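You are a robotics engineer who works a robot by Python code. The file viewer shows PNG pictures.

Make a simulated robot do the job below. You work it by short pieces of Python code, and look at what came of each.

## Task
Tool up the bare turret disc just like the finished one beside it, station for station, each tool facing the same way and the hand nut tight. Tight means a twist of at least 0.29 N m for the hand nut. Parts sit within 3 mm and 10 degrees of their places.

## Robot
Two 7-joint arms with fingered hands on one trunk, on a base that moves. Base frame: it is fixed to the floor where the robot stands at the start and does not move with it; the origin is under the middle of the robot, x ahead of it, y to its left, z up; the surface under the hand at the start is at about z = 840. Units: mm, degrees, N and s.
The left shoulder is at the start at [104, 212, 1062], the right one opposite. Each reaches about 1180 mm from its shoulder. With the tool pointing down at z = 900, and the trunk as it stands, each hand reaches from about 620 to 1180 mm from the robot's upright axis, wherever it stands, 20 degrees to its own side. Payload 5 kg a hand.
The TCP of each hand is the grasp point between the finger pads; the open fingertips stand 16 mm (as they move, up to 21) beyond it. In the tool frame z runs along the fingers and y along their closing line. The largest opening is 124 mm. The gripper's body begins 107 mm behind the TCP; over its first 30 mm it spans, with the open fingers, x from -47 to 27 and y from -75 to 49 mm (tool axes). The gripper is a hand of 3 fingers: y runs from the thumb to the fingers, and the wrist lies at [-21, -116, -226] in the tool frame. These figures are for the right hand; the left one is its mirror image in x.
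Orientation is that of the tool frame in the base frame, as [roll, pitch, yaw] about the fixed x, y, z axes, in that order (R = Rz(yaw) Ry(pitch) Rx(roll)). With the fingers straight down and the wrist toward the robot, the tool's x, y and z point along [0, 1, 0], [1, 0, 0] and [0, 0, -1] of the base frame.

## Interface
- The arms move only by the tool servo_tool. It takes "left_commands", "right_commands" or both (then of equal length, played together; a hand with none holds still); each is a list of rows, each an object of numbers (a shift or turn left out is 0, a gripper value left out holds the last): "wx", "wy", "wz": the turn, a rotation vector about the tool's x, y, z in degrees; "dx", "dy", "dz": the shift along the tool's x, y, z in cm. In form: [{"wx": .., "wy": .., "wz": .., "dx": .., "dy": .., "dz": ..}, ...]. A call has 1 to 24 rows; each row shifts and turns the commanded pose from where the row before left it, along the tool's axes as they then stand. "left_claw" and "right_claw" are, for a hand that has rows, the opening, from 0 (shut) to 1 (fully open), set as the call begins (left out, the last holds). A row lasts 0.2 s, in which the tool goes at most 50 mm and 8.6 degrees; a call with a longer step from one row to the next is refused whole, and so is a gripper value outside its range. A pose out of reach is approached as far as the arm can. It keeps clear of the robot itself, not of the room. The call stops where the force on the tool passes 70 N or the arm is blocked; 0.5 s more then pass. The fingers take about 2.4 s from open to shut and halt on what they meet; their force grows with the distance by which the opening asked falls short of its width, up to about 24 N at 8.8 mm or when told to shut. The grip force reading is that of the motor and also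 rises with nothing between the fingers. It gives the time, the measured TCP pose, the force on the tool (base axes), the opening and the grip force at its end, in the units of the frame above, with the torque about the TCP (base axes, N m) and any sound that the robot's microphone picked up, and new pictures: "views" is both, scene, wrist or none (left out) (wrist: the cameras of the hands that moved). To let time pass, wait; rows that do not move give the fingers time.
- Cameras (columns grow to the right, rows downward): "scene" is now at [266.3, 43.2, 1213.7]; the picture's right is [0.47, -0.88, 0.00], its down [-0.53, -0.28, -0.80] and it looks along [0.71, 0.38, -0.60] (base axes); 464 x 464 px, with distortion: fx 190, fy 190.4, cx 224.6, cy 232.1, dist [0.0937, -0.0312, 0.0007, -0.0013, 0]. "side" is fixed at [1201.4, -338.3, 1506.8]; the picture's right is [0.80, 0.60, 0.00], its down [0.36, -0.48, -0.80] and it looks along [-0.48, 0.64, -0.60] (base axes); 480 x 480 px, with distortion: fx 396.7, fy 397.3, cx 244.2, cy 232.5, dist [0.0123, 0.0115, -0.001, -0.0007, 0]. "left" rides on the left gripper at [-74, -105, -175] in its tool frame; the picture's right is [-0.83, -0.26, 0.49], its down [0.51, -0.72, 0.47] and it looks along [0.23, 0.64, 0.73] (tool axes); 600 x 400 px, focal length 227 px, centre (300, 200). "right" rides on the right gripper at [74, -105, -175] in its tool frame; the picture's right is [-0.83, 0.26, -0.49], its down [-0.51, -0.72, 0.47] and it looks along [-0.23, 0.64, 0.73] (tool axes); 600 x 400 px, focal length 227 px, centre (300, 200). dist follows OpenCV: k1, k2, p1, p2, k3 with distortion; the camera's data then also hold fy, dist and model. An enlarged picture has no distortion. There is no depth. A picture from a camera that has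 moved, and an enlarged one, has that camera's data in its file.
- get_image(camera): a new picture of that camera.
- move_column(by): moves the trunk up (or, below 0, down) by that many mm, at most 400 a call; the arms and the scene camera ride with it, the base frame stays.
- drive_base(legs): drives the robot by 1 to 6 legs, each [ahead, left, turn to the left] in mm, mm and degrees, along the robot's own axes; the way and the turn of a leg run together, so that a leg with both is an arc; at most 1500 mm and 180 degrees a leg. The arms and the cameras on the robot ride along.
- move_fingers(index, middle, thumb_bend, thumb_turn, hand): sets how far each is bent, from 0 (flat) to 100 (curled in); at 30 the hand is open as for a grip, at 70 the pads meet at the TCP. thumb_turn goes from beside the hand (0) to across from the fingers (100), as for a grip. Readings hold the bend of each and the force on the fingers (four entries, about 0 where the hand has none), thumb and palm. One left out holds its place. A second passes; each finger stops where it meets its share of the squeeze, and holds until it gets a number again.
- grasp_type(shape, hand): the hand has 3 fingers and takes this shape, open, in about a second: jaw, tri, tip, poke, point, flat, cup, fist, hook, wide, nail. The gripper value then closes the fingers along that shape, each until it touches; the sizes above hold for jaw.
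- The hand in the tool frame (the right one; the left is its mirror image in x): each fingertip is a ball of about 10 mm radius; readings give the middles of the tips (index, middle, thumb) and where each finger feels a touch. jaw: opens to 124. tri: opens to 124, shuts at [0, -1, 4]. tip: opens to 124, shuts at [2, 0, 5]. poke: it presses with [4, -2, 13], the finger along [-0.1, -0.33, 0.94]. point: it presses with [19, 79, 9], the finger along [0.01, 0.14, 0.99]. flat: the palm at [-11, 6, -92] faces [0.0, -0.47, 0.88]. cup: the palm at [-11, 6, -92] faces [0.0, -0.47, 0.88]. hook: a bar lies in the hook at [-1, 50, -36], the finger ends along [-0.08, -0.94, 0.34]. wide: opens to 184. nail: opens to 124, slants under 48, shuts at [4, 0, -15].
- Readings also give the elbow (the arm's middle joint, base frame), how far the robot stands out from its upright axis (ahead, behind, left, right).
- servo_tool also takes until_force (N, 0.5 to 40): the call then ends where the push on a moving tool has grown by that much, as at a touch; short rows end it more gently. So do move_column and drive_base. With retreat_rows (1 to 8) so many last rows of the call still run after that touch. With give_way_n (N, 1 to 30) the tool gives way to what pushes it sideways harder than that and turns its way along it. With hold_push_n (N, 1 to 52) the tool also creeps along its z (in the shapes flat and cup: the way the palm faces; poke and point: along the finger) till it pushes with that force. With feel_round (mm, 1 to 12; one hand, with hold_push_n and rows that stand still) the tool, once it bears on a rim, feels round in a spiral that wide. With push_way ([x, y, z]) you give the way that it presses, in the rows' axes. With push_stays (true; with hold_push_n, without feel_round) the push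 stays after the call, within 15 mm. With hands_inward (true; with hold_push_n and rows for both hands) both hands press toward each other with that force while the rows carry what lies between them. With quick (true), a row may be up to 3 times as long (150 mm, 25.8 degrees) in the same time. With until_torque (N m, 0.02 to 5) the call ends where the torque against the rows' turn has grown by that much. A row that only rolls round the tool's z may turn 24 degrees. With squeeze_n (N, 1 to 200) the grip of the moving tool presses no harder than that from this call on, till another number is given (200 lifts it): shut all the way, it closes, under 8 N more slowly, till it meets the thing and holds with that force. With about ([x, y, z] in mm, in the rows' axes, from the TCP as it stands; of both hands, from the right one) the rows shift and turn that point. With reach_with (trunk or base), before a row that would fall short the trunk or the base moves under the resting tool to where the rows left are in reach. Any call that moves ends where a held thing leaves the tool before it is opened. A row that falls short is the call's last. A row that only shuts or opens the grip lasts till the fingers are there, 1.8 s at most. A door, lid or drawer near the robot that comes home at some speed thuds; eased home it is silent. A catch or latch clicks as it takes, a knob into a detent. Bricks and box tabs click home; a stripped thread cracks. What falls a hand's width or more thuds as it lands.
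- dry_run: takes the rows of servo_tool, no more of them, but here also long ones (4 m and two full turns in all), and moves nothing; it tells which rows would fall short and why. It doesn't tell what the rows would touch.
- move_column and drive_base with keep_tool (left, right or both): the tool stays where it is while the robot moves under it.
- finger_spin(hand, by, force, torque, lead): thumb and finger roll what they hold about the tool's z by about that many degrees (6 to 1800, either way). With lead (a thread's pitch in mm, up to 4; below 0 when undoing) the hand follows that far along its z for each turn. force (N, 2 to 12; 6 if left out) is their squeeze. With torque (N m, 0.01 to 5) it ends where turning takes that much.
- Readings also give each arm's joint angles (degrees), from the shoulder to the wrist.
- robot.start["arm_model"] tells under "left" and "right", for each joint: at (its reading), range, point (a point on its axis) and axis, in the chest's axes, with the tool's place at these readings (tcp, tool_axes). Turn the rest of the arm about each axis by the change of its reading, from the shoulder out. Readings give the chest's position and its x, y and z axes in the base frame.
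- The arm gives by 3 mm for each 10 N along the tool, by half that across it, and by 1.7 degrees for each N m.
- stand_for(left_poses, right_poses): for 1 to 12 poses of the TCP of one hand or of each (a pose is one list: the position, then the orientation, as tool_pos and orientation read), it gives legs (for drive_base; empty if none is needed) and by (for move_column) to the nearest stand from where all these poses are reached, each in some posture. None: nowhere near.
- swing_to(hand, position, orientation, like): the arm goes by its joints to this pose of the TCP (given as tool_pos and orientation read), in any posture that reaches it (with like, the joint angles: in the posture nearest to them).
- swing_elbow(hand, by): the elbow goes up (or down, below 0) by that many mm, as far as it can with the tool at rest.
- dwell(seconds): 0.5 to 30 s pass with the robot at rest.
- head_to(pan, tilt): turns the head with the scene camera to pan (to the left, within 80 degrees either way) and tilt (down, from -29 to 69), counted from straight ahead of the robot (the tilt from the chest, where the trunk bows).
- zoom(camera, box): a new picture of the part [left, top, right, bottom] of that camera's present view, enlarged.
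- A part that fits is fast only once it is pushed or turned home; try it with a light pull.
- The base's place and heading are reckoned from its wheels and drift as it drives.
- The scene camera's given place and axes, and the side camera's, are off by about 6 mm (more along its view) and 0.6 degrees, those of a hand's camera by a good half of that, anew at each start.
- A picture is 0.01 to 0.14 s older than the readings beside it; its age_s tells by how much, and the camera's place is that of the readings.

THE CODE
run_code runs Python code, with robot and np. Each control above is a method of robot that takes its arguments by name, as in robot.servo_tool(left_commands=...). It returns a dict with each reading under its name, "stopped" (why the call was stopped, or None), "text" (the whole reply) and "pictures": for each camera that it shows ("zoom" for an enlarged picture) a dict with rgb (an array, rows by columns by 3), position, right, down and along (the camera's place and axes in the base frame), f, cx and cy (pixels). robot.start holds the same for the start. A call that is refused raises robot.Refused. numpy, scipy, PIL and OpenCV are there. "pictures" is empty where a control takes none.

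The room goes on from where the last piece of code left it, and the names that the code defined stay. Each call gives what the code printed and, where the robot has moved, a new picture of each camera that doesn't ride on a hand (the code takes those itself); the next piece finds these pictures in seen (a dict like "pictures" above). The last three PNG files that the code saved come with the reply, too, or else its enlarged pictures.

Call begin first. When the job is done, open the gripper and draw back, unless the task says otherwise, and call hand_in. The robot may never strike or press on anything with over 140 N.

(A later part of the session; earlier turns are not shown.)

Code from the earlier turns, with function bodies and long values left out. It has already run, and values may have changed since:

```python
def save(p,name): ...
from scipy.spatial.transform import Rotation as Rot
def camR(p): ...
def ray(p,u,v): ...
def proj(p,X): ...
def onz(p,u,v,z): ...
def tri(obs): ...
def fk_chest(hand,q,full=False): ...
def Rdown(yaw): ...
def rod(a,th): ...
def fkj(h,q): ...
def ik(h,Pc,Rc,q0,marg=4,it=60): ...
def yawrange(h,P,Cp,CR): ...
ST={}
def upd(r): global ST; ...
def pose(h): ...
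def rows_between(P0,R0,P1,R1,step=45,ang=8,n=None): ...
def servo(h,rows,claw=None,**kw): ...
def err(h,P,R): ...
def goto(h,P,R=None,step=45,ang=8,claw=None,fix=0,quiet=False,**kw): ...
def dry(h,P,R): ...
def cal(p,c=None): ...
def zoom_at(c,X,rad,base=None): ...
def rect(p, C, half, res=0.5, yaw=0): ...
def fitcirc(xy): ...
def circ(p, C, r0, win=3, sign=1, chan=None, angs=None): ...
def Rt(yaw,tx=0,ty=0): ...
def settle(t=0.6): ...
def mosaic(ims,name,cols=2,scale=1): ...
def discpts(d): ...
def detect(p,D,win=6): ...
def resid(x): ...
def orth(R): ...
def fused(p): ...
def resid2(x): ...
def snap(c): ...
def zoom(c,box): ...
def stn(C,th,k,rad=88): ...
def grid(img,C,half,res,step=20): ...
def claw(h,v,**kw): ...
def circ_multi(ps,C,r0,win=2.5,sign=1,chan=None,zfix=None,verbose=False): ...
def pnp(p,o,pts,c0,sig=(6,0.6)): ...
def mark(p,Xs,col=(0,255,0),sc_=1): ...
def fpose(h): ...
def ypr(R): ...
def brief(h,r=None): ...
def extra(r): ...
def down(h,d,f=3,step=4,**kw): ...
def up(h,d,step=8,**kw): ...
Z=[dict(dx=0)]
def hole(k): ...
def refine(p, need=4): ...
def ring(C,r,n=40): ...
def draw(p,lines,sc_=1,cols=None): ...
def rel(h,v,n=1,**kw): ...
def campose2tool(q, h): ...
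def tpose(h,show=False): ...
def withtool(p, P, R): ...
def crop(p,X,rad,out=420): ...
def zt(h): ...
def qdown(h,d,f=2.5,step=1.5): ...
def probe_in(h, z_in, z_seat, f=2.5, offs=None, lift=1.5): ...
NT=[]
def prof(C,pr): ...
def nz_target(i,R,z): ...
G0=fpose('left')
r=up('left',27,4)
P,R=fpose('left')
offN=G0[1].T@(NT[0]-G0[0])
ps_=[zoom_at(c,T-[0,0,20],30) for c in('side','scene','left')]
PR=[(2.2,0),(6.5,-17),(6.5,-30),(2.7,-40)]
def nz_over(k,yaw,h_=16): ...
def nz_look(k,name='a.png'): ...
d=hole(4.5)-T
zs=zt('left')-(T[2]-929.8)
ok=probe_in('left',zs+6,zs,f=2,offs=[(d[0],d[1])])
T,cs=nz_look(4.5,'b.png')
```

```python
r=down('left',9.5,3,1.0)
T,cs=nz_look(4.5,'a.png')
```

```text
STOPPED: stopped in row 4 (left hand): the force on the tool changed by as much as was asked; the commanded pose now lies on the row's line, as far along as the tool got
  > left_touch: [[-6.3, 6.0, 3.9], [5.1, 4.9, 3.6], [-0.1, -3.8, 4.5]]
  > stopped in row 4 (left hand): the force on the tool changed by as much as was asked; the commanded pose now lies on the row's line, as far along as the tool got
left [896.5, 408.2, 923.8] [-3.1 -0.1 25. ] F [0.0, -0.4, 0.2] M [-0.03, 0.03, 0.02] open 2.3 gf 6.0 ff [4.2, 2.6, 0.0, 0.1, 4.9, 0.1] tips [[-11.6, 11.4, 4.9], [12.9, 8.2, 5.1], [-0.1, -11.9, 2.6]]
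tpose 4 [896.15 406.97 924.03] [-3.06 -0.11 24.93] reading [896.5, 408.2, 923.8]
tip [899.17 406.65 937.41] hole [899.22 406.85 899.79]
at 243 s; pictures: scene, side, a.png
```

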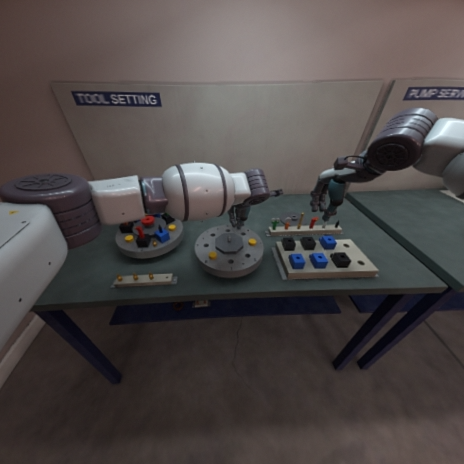

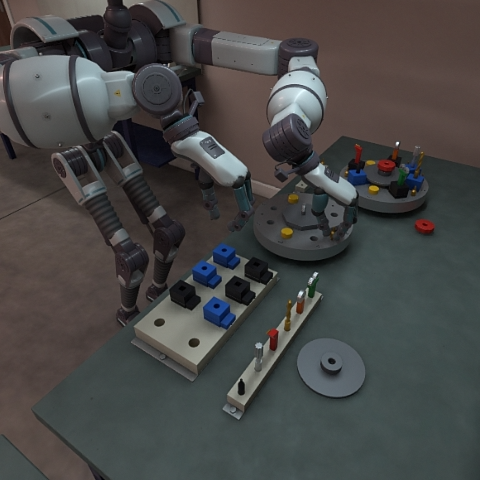

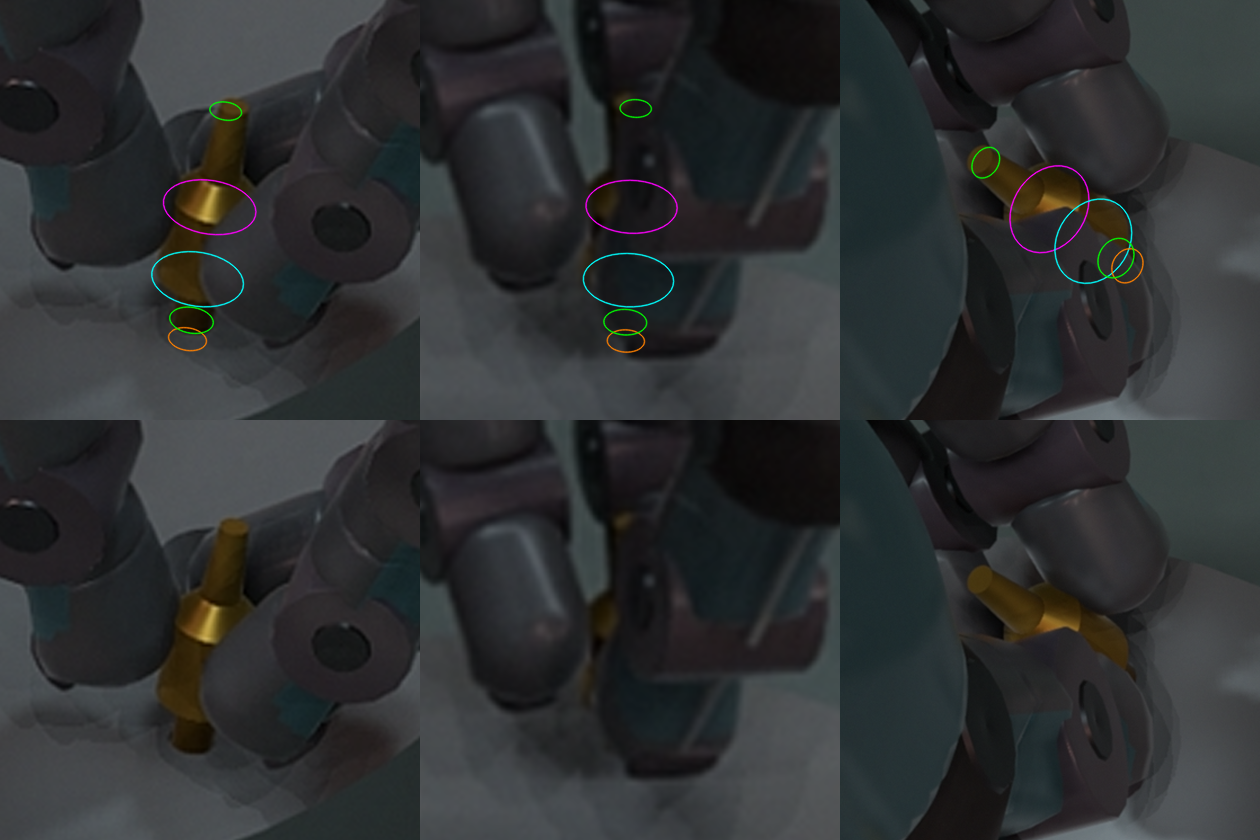

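```python
rel('left',[0,0,1.5])
ok=probe_in('left',921,916,f=2,offs=[(-0.6,0.7),(-0.4,1.5),(-1.3,0.5)])
brief('left');print(ok)
T,cs=nz_look(4.5,'a.png')
```

```text
try [-0.6  0.7] -> [895.6, 408.7, 924.9] F [0.1, -1.5, -0.5] open 2.6 stop
  try [-0.4  1.5] -> [895.7, 409.2, 925.1] F [0.3, -0.5, -1.3] open 1.2 stop
  try [-1.3  0.5] -> [896.5, 408.6, 925.0] F [-0.3, -0.3, -0.9] open 1.1 stop
left [896.5, 408.6, 925.0] [-3.1  0.  25. ] F [-0.3, -0.3, -0.9] M [-0.02, 0.01, 0.01] open 1.1 gf 6.6 ff [4.9, 2.4, 0.0, 0.0, 4.7, 0.0] tips [[-11.6, 11.4, 4.9], [12.9, 8.2, 5.1], [0.1, -11.8, 4.1]]
False
tpose 4 [894.99 407.6  925.  ] [-3.04 -0.05 24.9 ] reading [896.5, 408.6, 925.0]
tip [898.   407.29 938.38] hole [899.22 406.85 899.79]
at 250 s; pictures: scene, side, a.png
```

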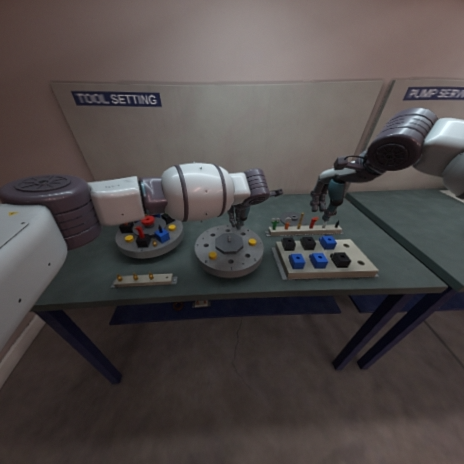

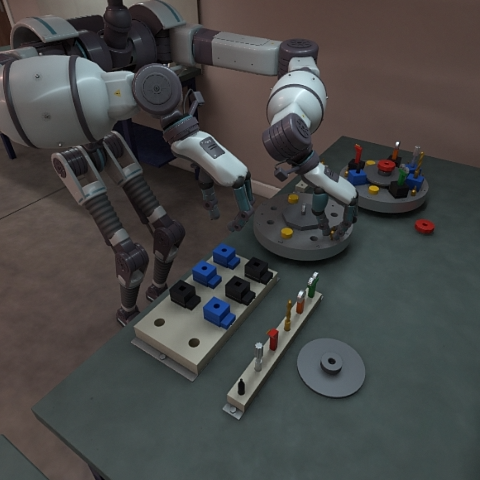

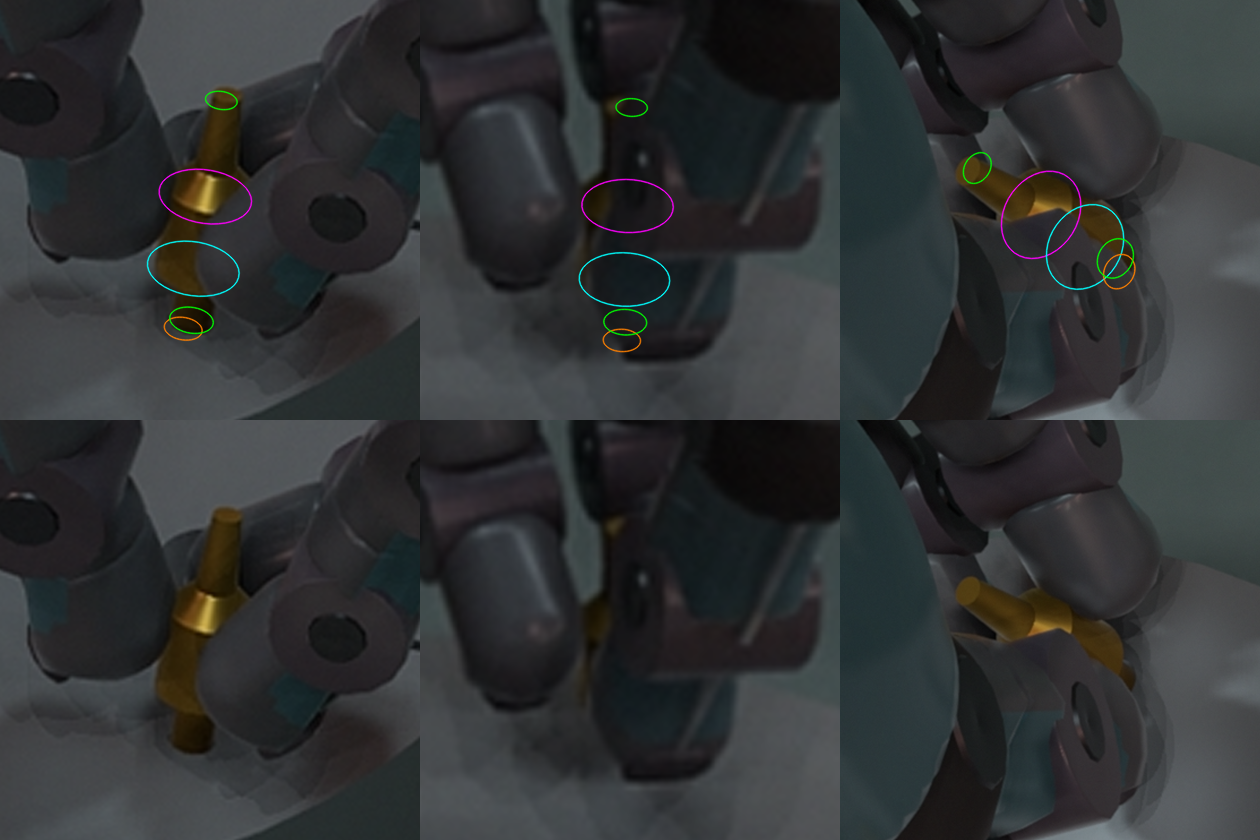

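```python
def blob(p,X,r0=2.1,chan=(1,0.5,-1)):
    c=circ(p,X,r0,1.2,-1,chan); return c
Xt,e=tri([(cs[0],226,95),(cs[2],129,170)]);print(Xt,e,Xt-hole(4.5))
p=zoom_at('side',hole(4.5)+[0,0,20],30);p2=withtool(zoom_at('left',hole(4.5)+[0,0,20],20),*tpose('left')[:2])
cs2=[crop(q,hole(4.5)+[0,0,18],24,640) for q in (p,p2)]
for q in cs2: q['rgb']=np.clip(q['rgb']*1.7,0,255)
mosaic([draw(q,[ring(Xt,2.1),ring(hole(4.5),3.1),np.array([hole(4.5),hole(4.5)+[0,0,38]])]) for q in cs2],'a.png')
```

```text
[897.93 408.8  938.21] [0.2, 0.2] [-1.28  1.95 38.42]
at 250 s; pictures: a.png
```

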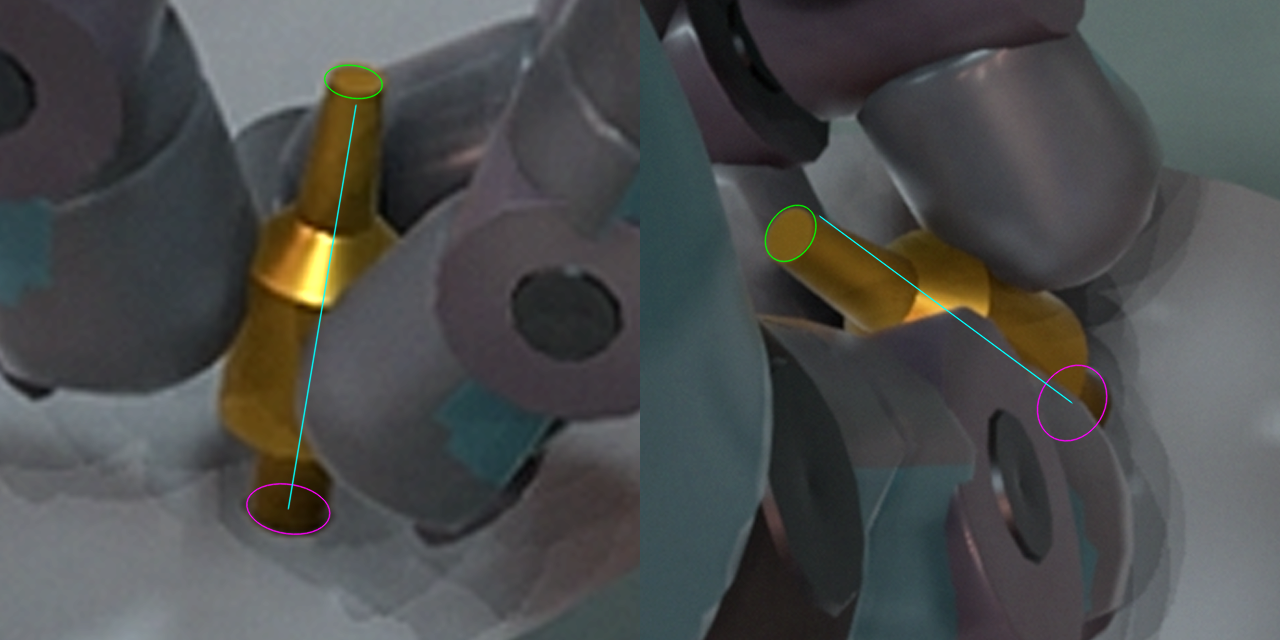

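```python
rel('left',[0.8,-1.0,0])
r=servo('left',Z*8,hold_push_n=4);extra(r);brief('left');print(r['left_mean force'])
def nz_big(k,name='a.png',zc=18):
    P,Rr,n=tpose('left',True)
    p=zoom_at('side',hole(k)+[0,0,20],30);p2=withtool(zoom_at('left',hole(k)+[0,0,20],20),P,Rr)
    cs2=[crop(q,hole(k)+[0,0,zc],26,600) for q in (p,p2)]
    for q in cs2: q['rgb']=np.clip(q['rgb']*1.7,0,255)
    mosaic([draw(q,[ring(hole(k),3.1),np.array([hole(k),hole(k)+[0,0,30]]),ring(hole(k)+[0,0,30],2.1)]) for q in cs2],name)
    return cs2
cs2=nz_big(4.5)
```

```text
> left_touch: [[-4.9, 5.9, 3.7], [5.5, 5.7, 3.6], [0.5, -3.7, 4.1]]
left [896.0, 407.0, 923.0] [-3.1 -0.1 24.9] F [-1.1, 1.2, 4.2] M [0.04, 0.01, 0.02] open 1.2 gf 6.1 ff [4.5, 2.7, 0.1, 0.0, 5.3, 0.0] tips [[-11.6, 11.4, 4.9], [12.9, 8.2, 5.1], [0.1, -11.8, 4.1]]
[-0.51, 0.13, 2.73]
tpose 4 [895.64 406.62 923.57] [-3.11 -0.07 24.9 ] reading [896.0, 407.0, 923.0]
at 252 s; pictures: scene, side, a.png
```

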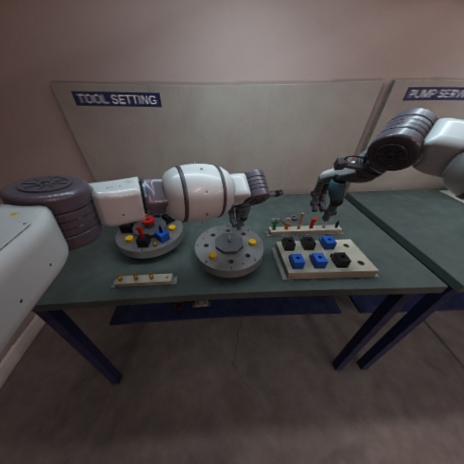

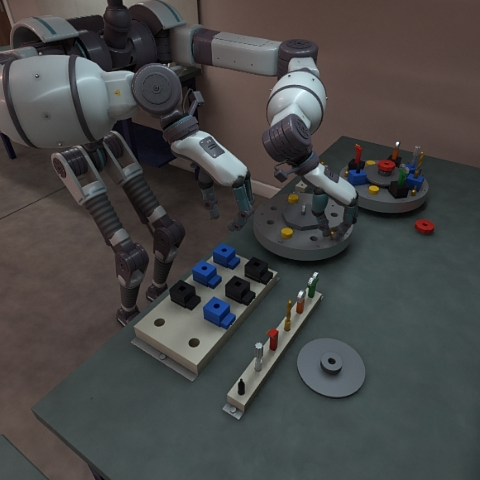

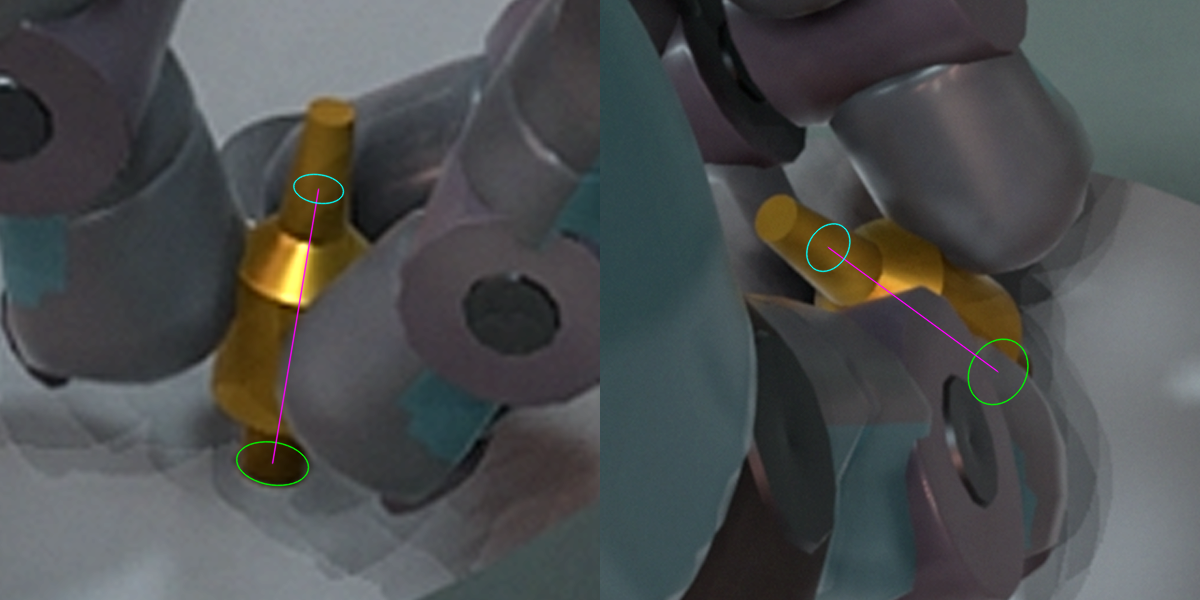

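```python
rel('left',[0,0,3],2);settle();brief('left')
c1=nz_big(4.5,'a.png')
rel('left',[0,0,6],3);settle();brief('left')
c2=nz_big(4.5,'b.png')
```

```text
left [897.1, 406.4, 922.9] [-2.9 -0.1 24.9] F [0.9, 0.4, -0.3] M [0.01, 0.04, 0.01] open 1.1 gf 5.9 ff [4.4, 2.5, 0.0, 0.1, 4.9, 0.0] tips [[-11.6, 11.4, 4.9], [12.9, 8.2, 5.1], [0.1, -11.8, 4.1]]
tpose 4 [895.56 406.8  924.45] [-2.99 -0.15 24.93] reading [897.1, 406.4, 922.9]
left [896.2, 406.8, 930.7] [-2.9  0.  24.9] F [-0.7, 0.3, 0.5] M [0.01, 0.03, 0.0] open 1.5 gf 6.4 ff [5.3, 2.2, 0.0, 0.1, 5.3, 0.1] tips [[-11.6, 11.4, 4.9], [12.9, 8.2, 5.1], [0.1, -11.8, 4.1]]
tpose 4 [895.78 406.94 930.47] [-2.95 -0.07 24.91] reading [896.2, 406.8, 930.7]
at 255 s; pictures: scene, side, a.png, b.png
```

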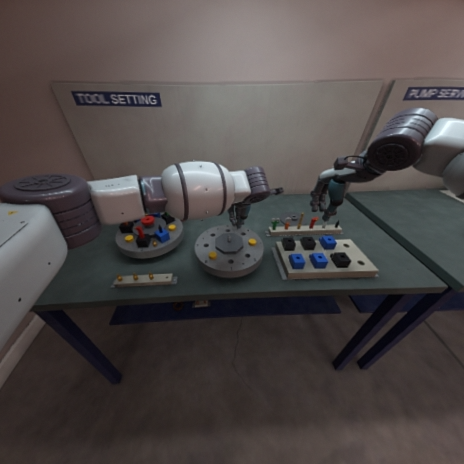

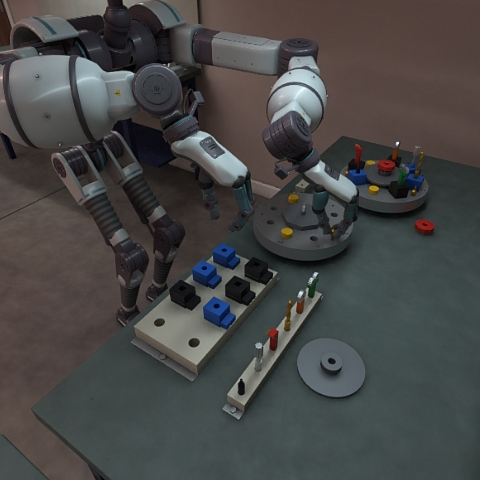

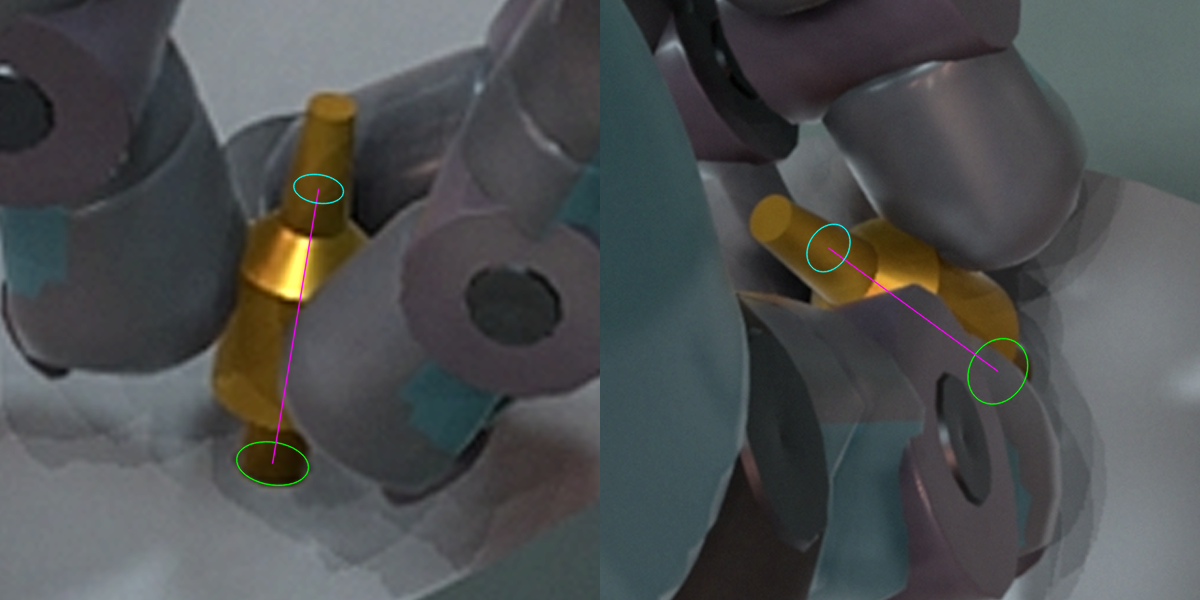

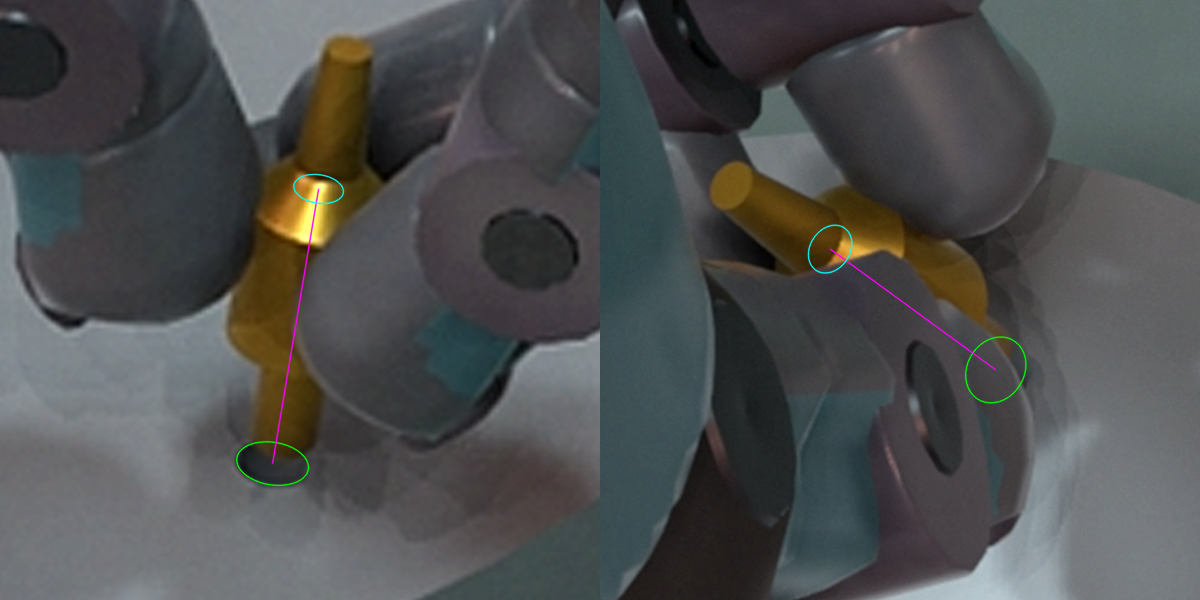

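```python
rel('left',[-0.4,0.0,0])
r=down('left',9,2,1.0)
r=servo('left',Z*4,claw=0.0,squeeze_n=12);brief('left')
for f in (6,9):
    r=servo('left',Z*8,hold_push_n=f);extra(r);brief('left');print(r['left_mean force'])
    if zt('left')<918: break
c1=nz_big(4.5,'a.png')
```

```text
STOPPED: stopped in row 8 (left hand): the force on the tool changed by as much as was asked; the commanded pose now lies on the row's line, as far along as the tool got
  > left_touch: [[-5.6, 5.9, 4.8], [5.4, 5.0, 3.5], [-0.4, -3.2, 4.3]]
  > stopped in row 8 (left hand): the force on the tool changed by as much as was asked; the commanded pose now lies on the row's line, as far along as the tool got
left [895.1, 407.2, 924.8] [-2.9 -0.1 24.9] F [0.9, 0.2, -0.9] M [-0.05, -0.01, -0.05] open 1.7 gf 6.4 ff [4.8, 2.6, 0.0, 0.0, 4.7, 0.1] tips [[-11.6, 11.4, 4.9], [12.9, 8.2, 5.1], [0.1, -11.9, 3.1]]
left [895.0, 406.8, 924.9] [-2.9  0.  24.9] F [-0.9, -0.9, 0.6] M [-0.03, 0.0, 0.02] open 0.0 gf 11.6 ff [7.2, 3.6, 0.0, 0.0, 9.3, 0.0] tips [[-12.8, 10.5, 4.7], [13.4, 4.7, 2.9], [0.6, -9.9, 3.8]]
  > left_touch: [[-6.0, 9.5, 4.7], [5.5, 5.2, 2.6], [0.2, -1.2, 3.7]]
left [894.2, 407.1, 921.2] [-3.1  0.  24.9] F [-1.5, -0.8, 5.5] M [0.0, 0.0, 0.03] open 0.0 gf 11.9 ff [7.5, 4.5, 0.0, 0.0, 9.8, 0.0] tips [[-12.8, 10.5, 4.7], [13.4, 4.7, 2.9], [0.0, -9.7, 2.9]]
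[-0.48, -1.16, 3.6]
  > left_touch: [[-5.9, 8.9, 4.5], [5.6, 5.6, 1.8], [0.0, -0.8, 3.9]]
left [895.5, 406.7, 919.3] [-3.2  0.1 24.9] F [-1.3, -1.1, 8.1] M [-0.01, -0.03, 0.0] open 0.0 gf 12.3 ff [7.3, 4.8, 0.0, 0.0, 11.0, 0.1] tips [[-12.8, 10.5, 4.7], [13.4, 4.7, 2.9], [0.0, -9.7, 2.9]]
[-1.98, -1.57, 7.49]
tpose 4 [894.75 406.12 920.93] [-3.19  0.06 24.87] reading [895.5, 406.7, 919.3]
at 262 s; pictures: scene, side, a.png
```

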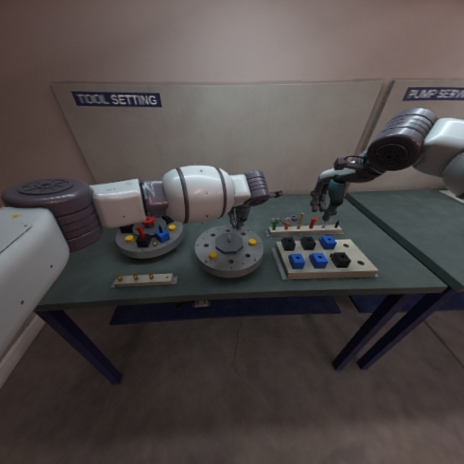

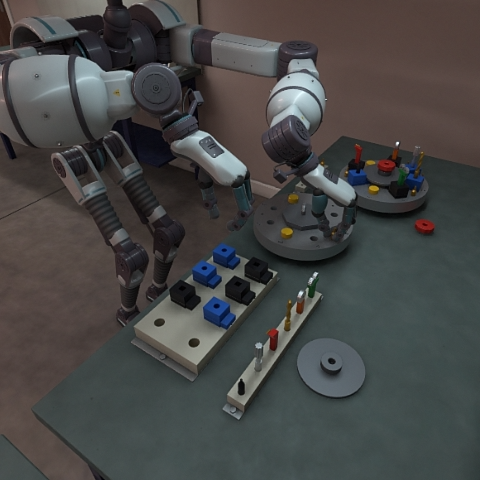

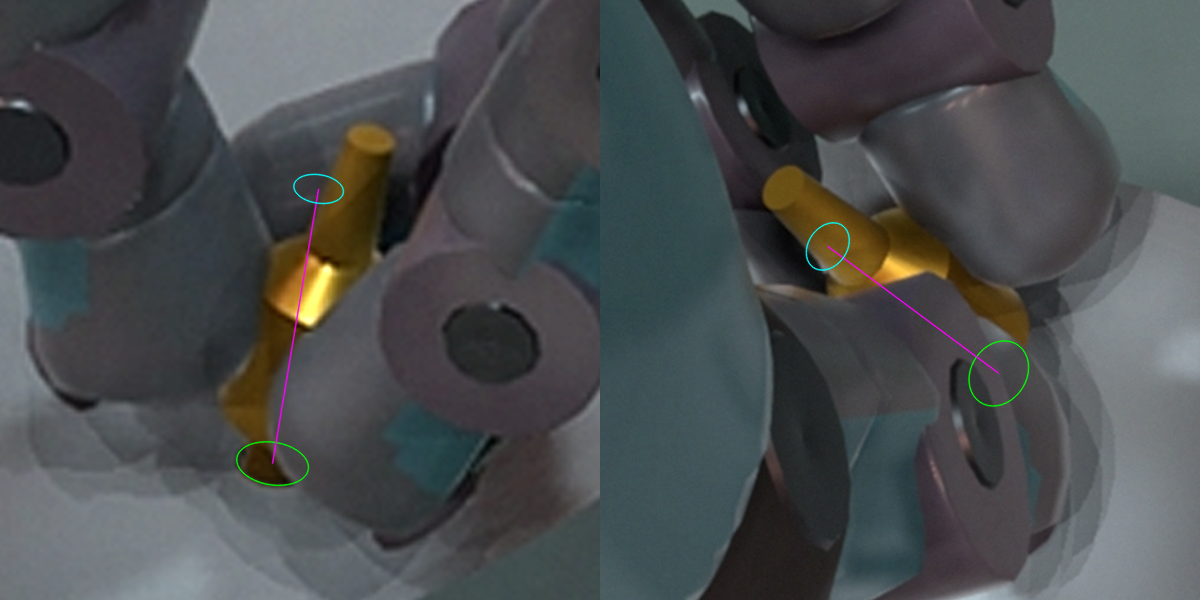

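```python
r=servo('left',Z*5,hold_push_n=2,claw=0.0,squeeze_n=5);brief('left')
r=servo('left',Z*2,claw=0.2);extra(r);brief('left');settle()
c1=nz_big(4.5,'a.png')
```

```text
left [895.6, 407.2, 919.8] [-3.1  0.1 24.9] F [-0.6, -1.1, 1.7] M [-0.07, -0.02, -0.02] open 0.3 gf 5.4 ff [8.4, 6.6, 0.0, 0.0, 3.9, 0.0] tips [[-13.4, 12.8, 5.1], [13.4, 4.7, 2.9], [0.0, -9.9, 2.9]]
left [894.9, 406.8, 919.0] [-3.  -0.1 24.9] F [-0.1, 0.5, 0.0] M [-0.01, 0.0, -0.01] open 25.5 gf 0.1 ff [0.0, 0.0, 0.1, 0.1, 0.1, 0.1] tips [[-12.2, 21.7, 5.0], [13.2, 21.9, 5.7], [0.0, -22.5, 4.0]]
tpose 4 [895.25 407.26 920.19] [-2.97 -0.06 24.91] reading [894.9, 406.7, 919.1]
at 265 s; pictures: scene, side, a.png
```

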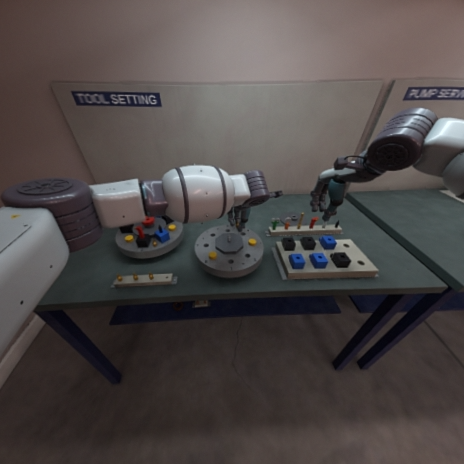

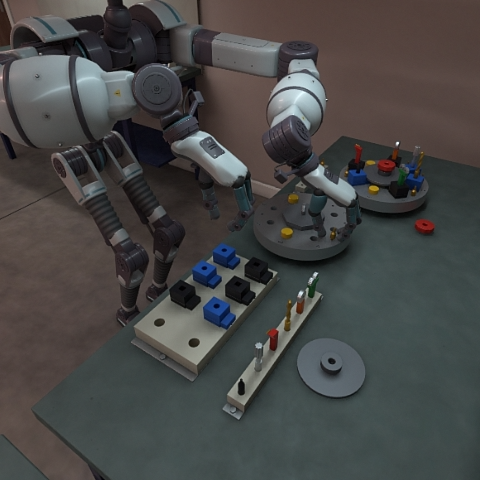

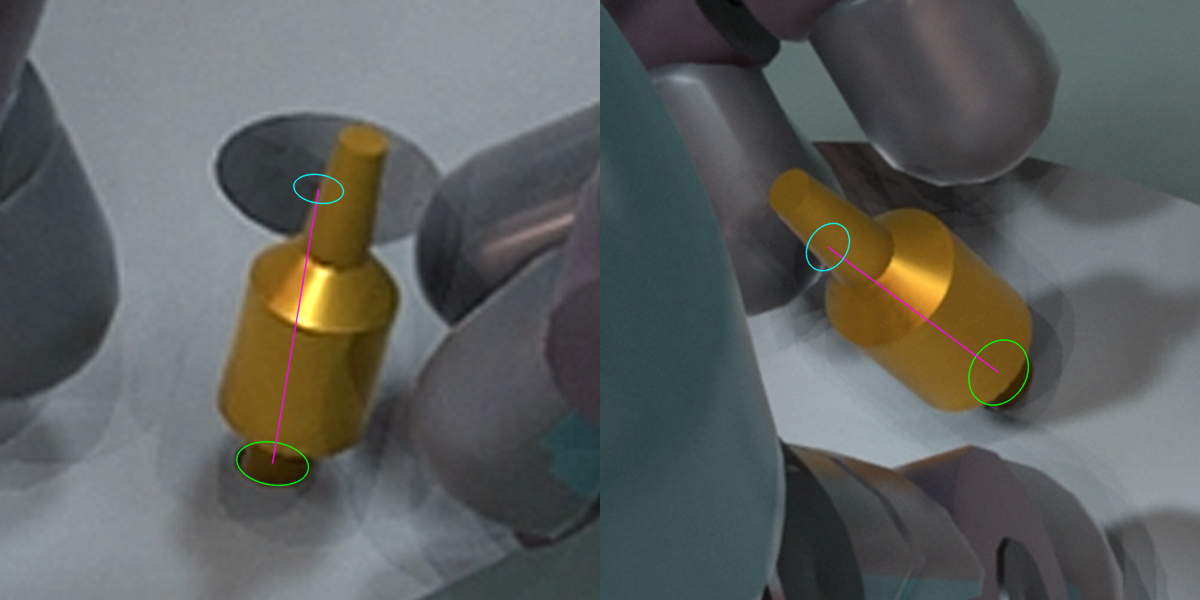

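```python
Xt,e=tri([(c1[0],363,141),(c1[1],190,193)]);print(Xt,e,Xt-hole(4.5))
up('left',60,10)
r=upd(robot.grasp_type(shape='poke',hand='left'));brief('left')
settle();brief('left')
tipo=np.array(ST['left_fingertips'][0])
R=Rt(25)
goto('left',Xt+[0,0,10+10]-R@tipo,R,step=10);settle()
P,Rr,n=tpose('left',True);B=P+Rr@tipo;print('ball',B)
def sph(p,C,r):
    q=cal(p);d=np.array(C)-q['position'];d/=np.linalg.norm(d);a=np.cross(d,[0,0,1]);a/=np.linalg.norm(a);b=np.cross(d,a);t=np.linspace(0,2*np.pi,40)
    return np.array(C)+r*(np.outer(np.cos(t),a)+np.outer(np.sin(t),b))
ps_=[zoom_at(c,Xt,40) for c in('side','scene','left')];ps_[1]=refine(ps_[1])[0];ps_[2]=withtool(ps_[2],P,Rr)
cs=[crop(p,Xt,45) for p in ps_]
mosaic([draw(p,[sph(p,B,10),ring(Xt,2.1)]) for p in cs],'a.png',3)
```

```text
[901.93 407.85 935.25] [0.3, 0.3] [ 2.71  1.01 35.47]
left [896.6, 407.3, 981.0] [-3.2  0.  24.9] F [0.0, -0.4, 0.7] M [-0.04, -0.03, 0.0] open 0.1 gf 0.1 ff [0.0, 0.0, 0.1, 0.0, 0.0, 0.1] tips [[-3.8, 7.1, 6.3], [12.9, -3.7, -53.8], [-14.0, -1.8, -45.2]]
left [896.9, 407.4, 981.0] [-3.   0.  24.9] F [0.1, -0.3, 0.0] M [0.0, 0.01, -0.01] open 0.1 gf 0.1 ff [0.0, 0.1, 0.0, 0.0, 0.0, 0.1] tips [[-4.6, 0.9, 4.3], [13.5, -4.7, -56.0], [-8.2, -3.6, -48.7]]
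left at [897.7, 411.5, 958.4] [179.8, 0.1, 114.9] err [1.47 0.14 1.15] [0.01 0.22 0.1 ] F [0.4, -0.3, 0.4]
tpose 3 [897.89 410.77 959.24] [-0.22  0.13 24.94] reading [898.2, 411.6, 958.4]
ball [900.67 406.98 954.95]
at 271 s; pictures: scene, side, a.png
```

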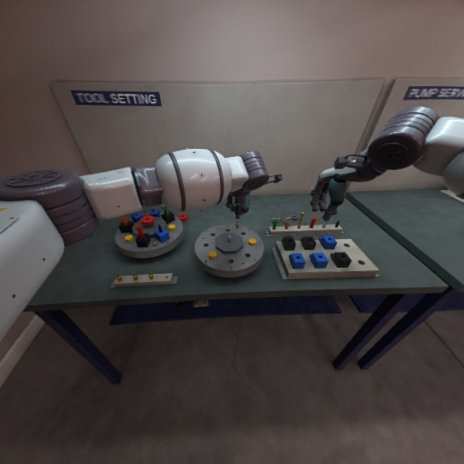

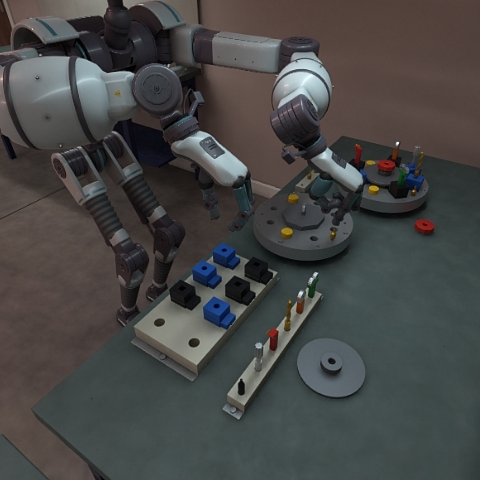

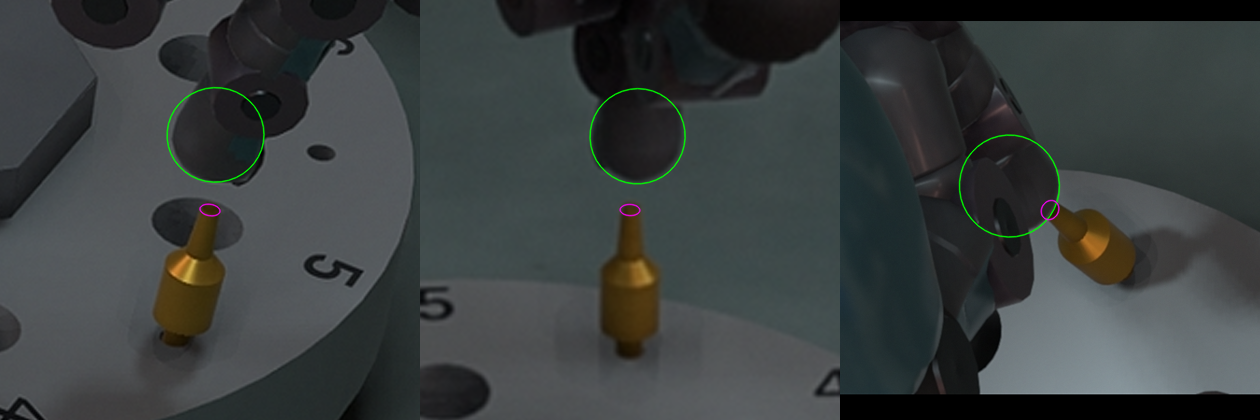

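```python
rel('left',[Xt[0]+0.6-B[0],Xt[1]+0.2-B[1],-5],2)
r=down('left',9,3,1)
r=servo('left',Z*3,hold_push_n=4,push_way=[0,0,1]);brief('left')
w=pose('left')[1].T@np.array([-2.5,-0.9,0])/5/10
r=servo('left',[dict(dx=w[0],dy=w[1],dz=w[2])]*5,hold_push_n=5,push_way=[0,0,1]);extra(r);brief('left')
for f in (9,14):
    r=servo('left',Z*8,hold_push_n=f,push_way=[0,0,1]);extra(r);brief('left');print(r['left_mean force'])
c1=nz_big(4.5,'a.png')
```

```text
STOPPED: stopped in row 9 (left hand): the force on the tool changed by as much as was asked; the commanded pose now lies on the row's line, as far along as the tool got
  > left_touch: [[-4.4, 0.9, 12.9], -, -]
  > stopped in row 9 (left hand): the force on the tool changed by as much as was asked; the commanded pose now lies on the row's line, as far along as the tool got
left [899.2, 413.5, 948.0] [-0.3  0.2 24.9] F [0.1, -0.3, 1.8] M [-0.02, 0.0, -0.02] open 0.1 gf 0.1 ff [1.0, 0.0, 0.0, 0.0, 0.0, 0.0] tips [[-5.5, 1.3, 4.6], [13.5, -4.7, -56.0], [-8.4, -4.3, -50.4]]
left [899.3, 413.2, 947.8] [-0.3  0.2 24.9] F [0.3, -0.3, 3.3] M [-0.01, 0.0, -0.01] open 0.1 gf 0.1 ff [3.8, 0.1, 0.0, 0.1, 0.0, 0.0] tips [[-4.6, 3.0, 4.1], [13.5, -4.7, -56.0], [-8.4, -4.3, -50.4]]
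  > left_touch: [[-4.7, -1.5, 11.2], -, -]
left [897.1, 412.5, 946.7] [ 0.1  0.1 24.9] F [1.1, 0.7, 1.8] M [0.01, -0.02, 0.01] open 0.1 gf 0.0 ff [2.3, 0.0, 0.0, 0.1, 0.0, 0.0] tips [[-4.4, -0.7, 3.3], [13.5, -4.7, -56.0], [-8.4, -4.3, -50.4]]
  > left_touch: [[-4.6, -6.2, 10.2], -, -]
left [899.3, 412.1, 944.2] [-0.1  0.3 25.1] F [5.1, 2.8, 8.9] M [-0.03, -0.03, 0.03] open 0.1 gf 0.1 ff [11.6, 0.1, 0.0, 0.1, 0.0, 0.0] tips [[-6.4, -6.6, 1.8], [13.5, -4.7, -56.0], [-8.4, -4.3, -50.4]]
[4.12, 3.2, 6.96]
  > left_touch: [[-6.0, -6.6, 10.0], -, -]
left [898.1, 413.0, 943.2] [-0.1  0.3 25.1] F [7.1, 3.1, 14.0] M [-0.05, -0.08, 0.01] open 0.1 gf 0.1 ff [20.7, 0.1, 0.1, 0.0, 0.0, 0.0] tips [[-6.6, -8.0, -0.3], [13.5, -4.7, -56.0], [-8.4, -4.3, -50.4]]
[5.39, 4.99, 13.21]
tpose 4 [898.91 412.94 943.94] [-0.13  0.3  25.14] reading [898.1, 413.0, 943.2]
at 280 s; pictures: scene, side, a.png
```

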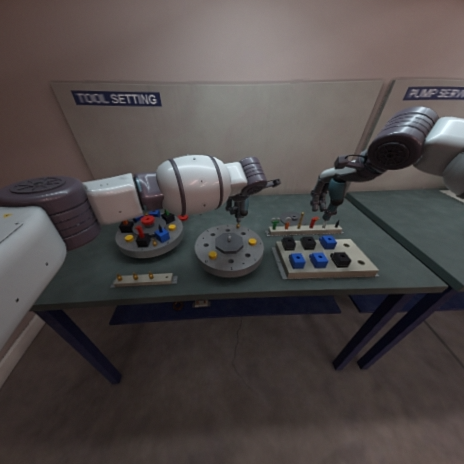

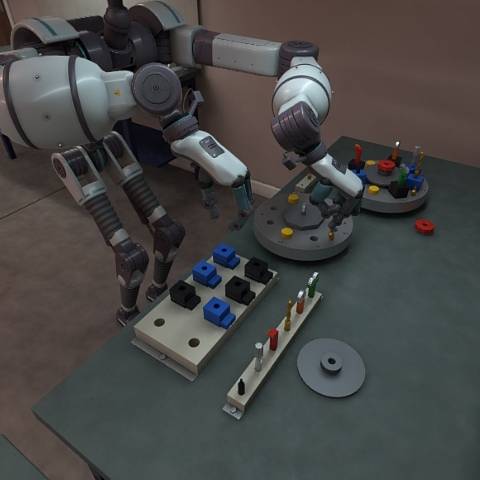

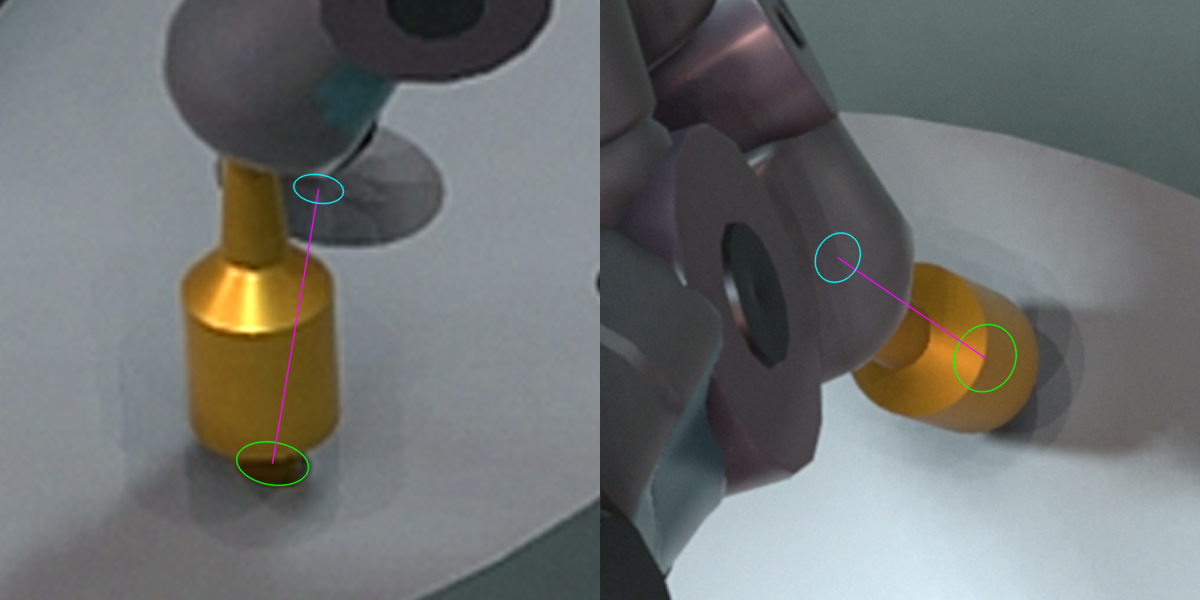

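```python
r=servo('left',Z*6,hold_push_n=1,push_way=[0,0,1]);brief('left')
up('left',8,2);up('left',30,10);settle();brief('left')
c1=nz_big(4.5,'a.png')
sm=zoom_at('side',[795,700,915],30)
Xm=np.array([882.6+109*np.cos(np.radians(184+22.5)),767.3+109*np.sin(np.radians(184+22.5)),899.8]);print(Xm)
Xm2=np.array([882.6+109*np.cos(np.radians(184+157.5)),767.3+109*np.sin(np.radians(184+157.5)),899.8])
qs=[crop(zoom_at('side',X+[0,0,15],30),X+[0,0,15],26,500) for X in (Xm,Xm2)]
mosaic([draw(q,prof(X+[0,0,30],[(2.2,0),(6.5,-17),(6.5,-30)])) for q,X in zip(qs,(Xm,Xm2))],'b.png')
```

```text
left [897.2, 411.4, 944.9] [ 0.1  0.1 25. ] F [1.8, 0.4, 2.3] M [-0.02, 0.02, -0.04] open 0.1 gf 0.0 ff [3.1, 0.1, 0.0, 0.0, 0.0, 0.0] tips [[-5.3, -5.7, 1.1], [13.5, -4.7, -56.0], [-7.3, -5.3, -49.4]]
left [896.9, 411.2, 982.4] [ 0.1  0.1 24.9] F [0.9, 0.4, 0.7] M [-0.01, 0.01, 0.01] open 0.1 gf 0.1 ff [0.0, 0.0, 0.0, 0.0, 0.0, 0.1] tips [[-4.5, 2.0, 4.2], [13.5, -4.7, -56.0], [-7.8, -4.1, -49.7]]
tpose 4 [896.53 410.96 982.62] [ 0.1   0.05 24.94] reading [896.9, 411.2, 982.4]
[785.05 718.66 899.8 ]
at 284 s; pictures: scene, side, a.png, b.png
```

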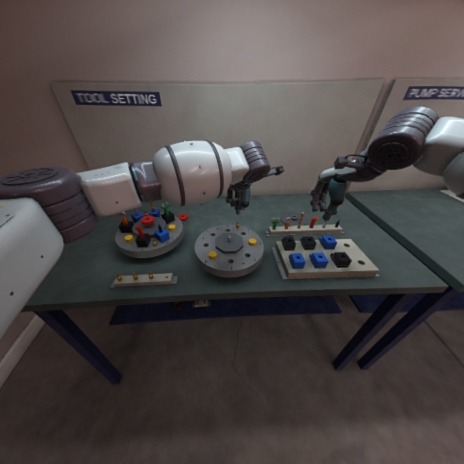

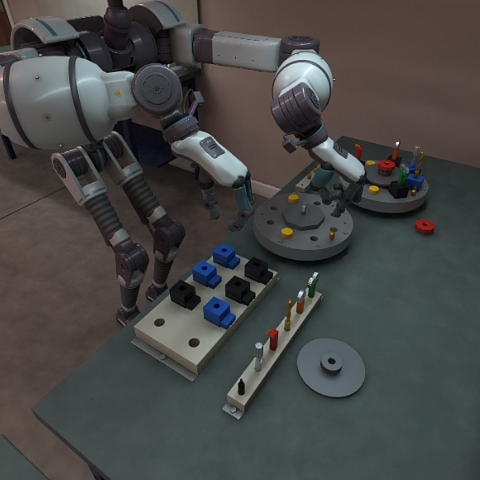

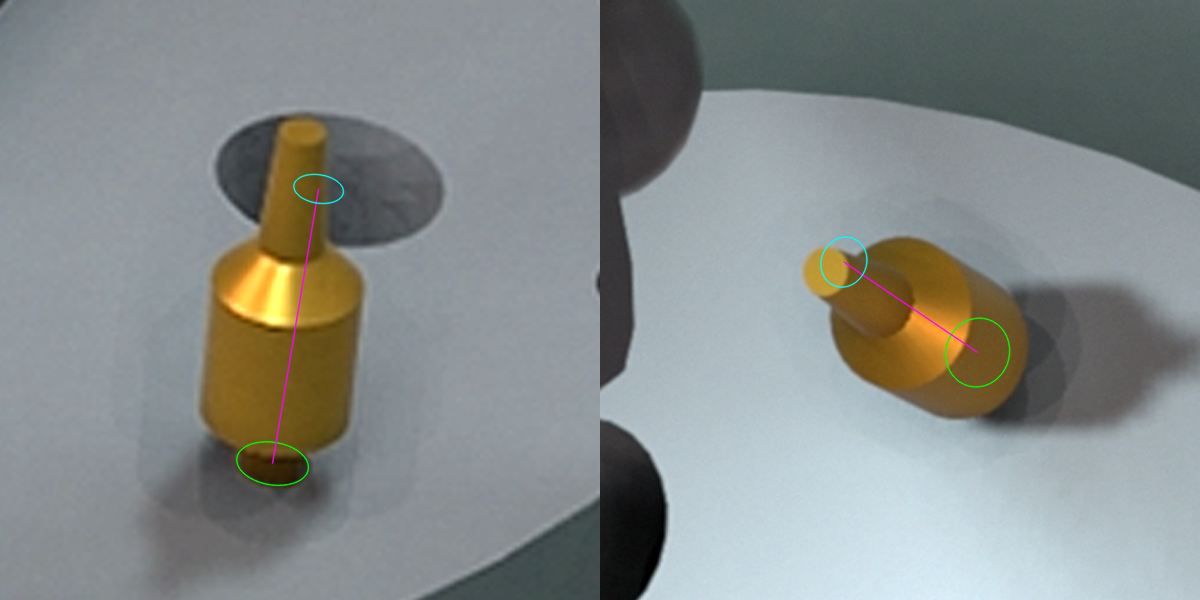

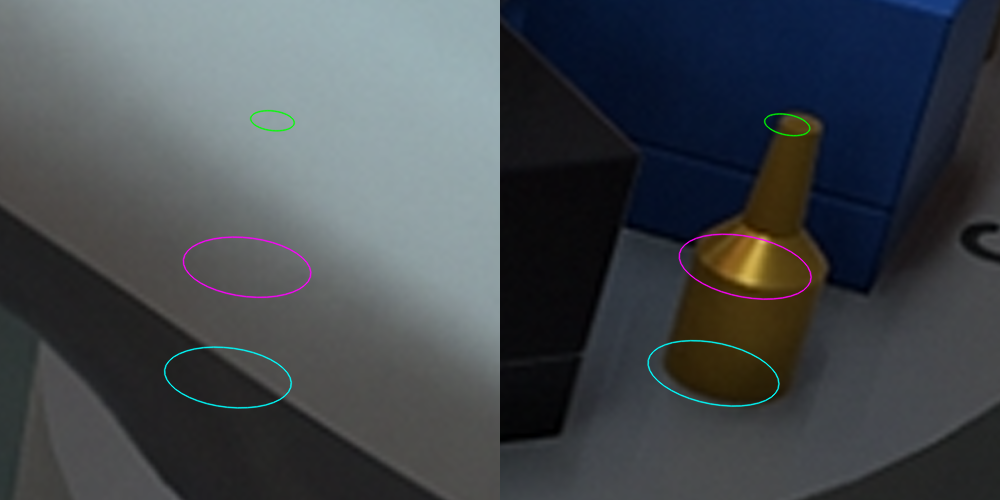

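```python
Xt,e=tri([(c1[0],302,132),(c1[1],226,272)]);print(Xt,e,Xt-hole(4.5))
fdir=np.array([0.1,-0.33,0.94]);fdir/=np.linalg.norm(fdir)
Q=Rot.align_vectors([[0,0,1]],[fdir])[0].as_matrix()
R=Rt(10)@Q;tipo=np.array([-4.6,1.5,4.2])
print(dry('left',Xt+[0,0,20]-R@tipo,R))
goto('left',Xt+[0,0,40]-R@tipo,R,step=10,quiet=True)
goto('left',Xt+[0,0,16]-R@tipo,R,step=8);settle();brief('left')
P,Rr,n=tpose('left',True);B=P+Rr@np.array(ST['left_fingertips'][0]);print('ball',B)
def look3(X,lines,rad=35,name='a.png',h='left'):
    P,Rr,n=tpose(h)
    ps_=[zoom_at(c,X,rad) for c in('side','scene',h)];ps_[1]=refine(ps_[1])[0];ps_[2]=withtool(ps_[2],P,Rr)
    cs=[crop(p,X,rad) for p in ps_]
    for q in cs: q['rgb']=np.clip(q['rgb']*1.4,0,255)
    mosaic([draw(p,lines(p) if callable(lines) else lines) for p in cs],name,3);return cs
cs=look3(Xt-[0,0,8],lambda p:[sph(p,B,10),ring(Xt,2.1),np.array([hole(4.5),hole(4.5)+[0,0,60]])])
```

```text
[897.04 406.07 935.16] [0.2, 0.2] [-2.18 -0.78 35.38]
every row is in reach
left fingertips at the last pose, as now bent (base frame): [[898.0, 407.0, 955.0], [869.0, 425.0, 1008.0], [874.0, 404.0, 1004.0]]
left at [894.6, 409.8, 953.7] [160.8, 5.7, 98.9] err [-1.11  0.69  0.45] [-0.01 -0.15  0.14] F [-0.4, 0.1, -0.2]
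left [894.5, 410.0, 953.6] [-19.2   5.7   8.9] F [0.1, 0.4, 0.4] M [-0.01, -0.02, 0.0] open 0.1 gf 0.0 ff [0.0, 0.1, 0.1, 0.0, 0.0, 0.1] tips [[-5.0, 1.6, 4.2], [13.5, -4.7, -56.0], [-7.8, -4.1, -49.7]]
tpose 3 [893.69 409.44 953.92] [-19.16   5.72   8.9 ] reading [894.5, 410.0, 953.6]
ball [897.36 404.63 951.  ]
at 287 s; pictures: scene, side, a.png
```

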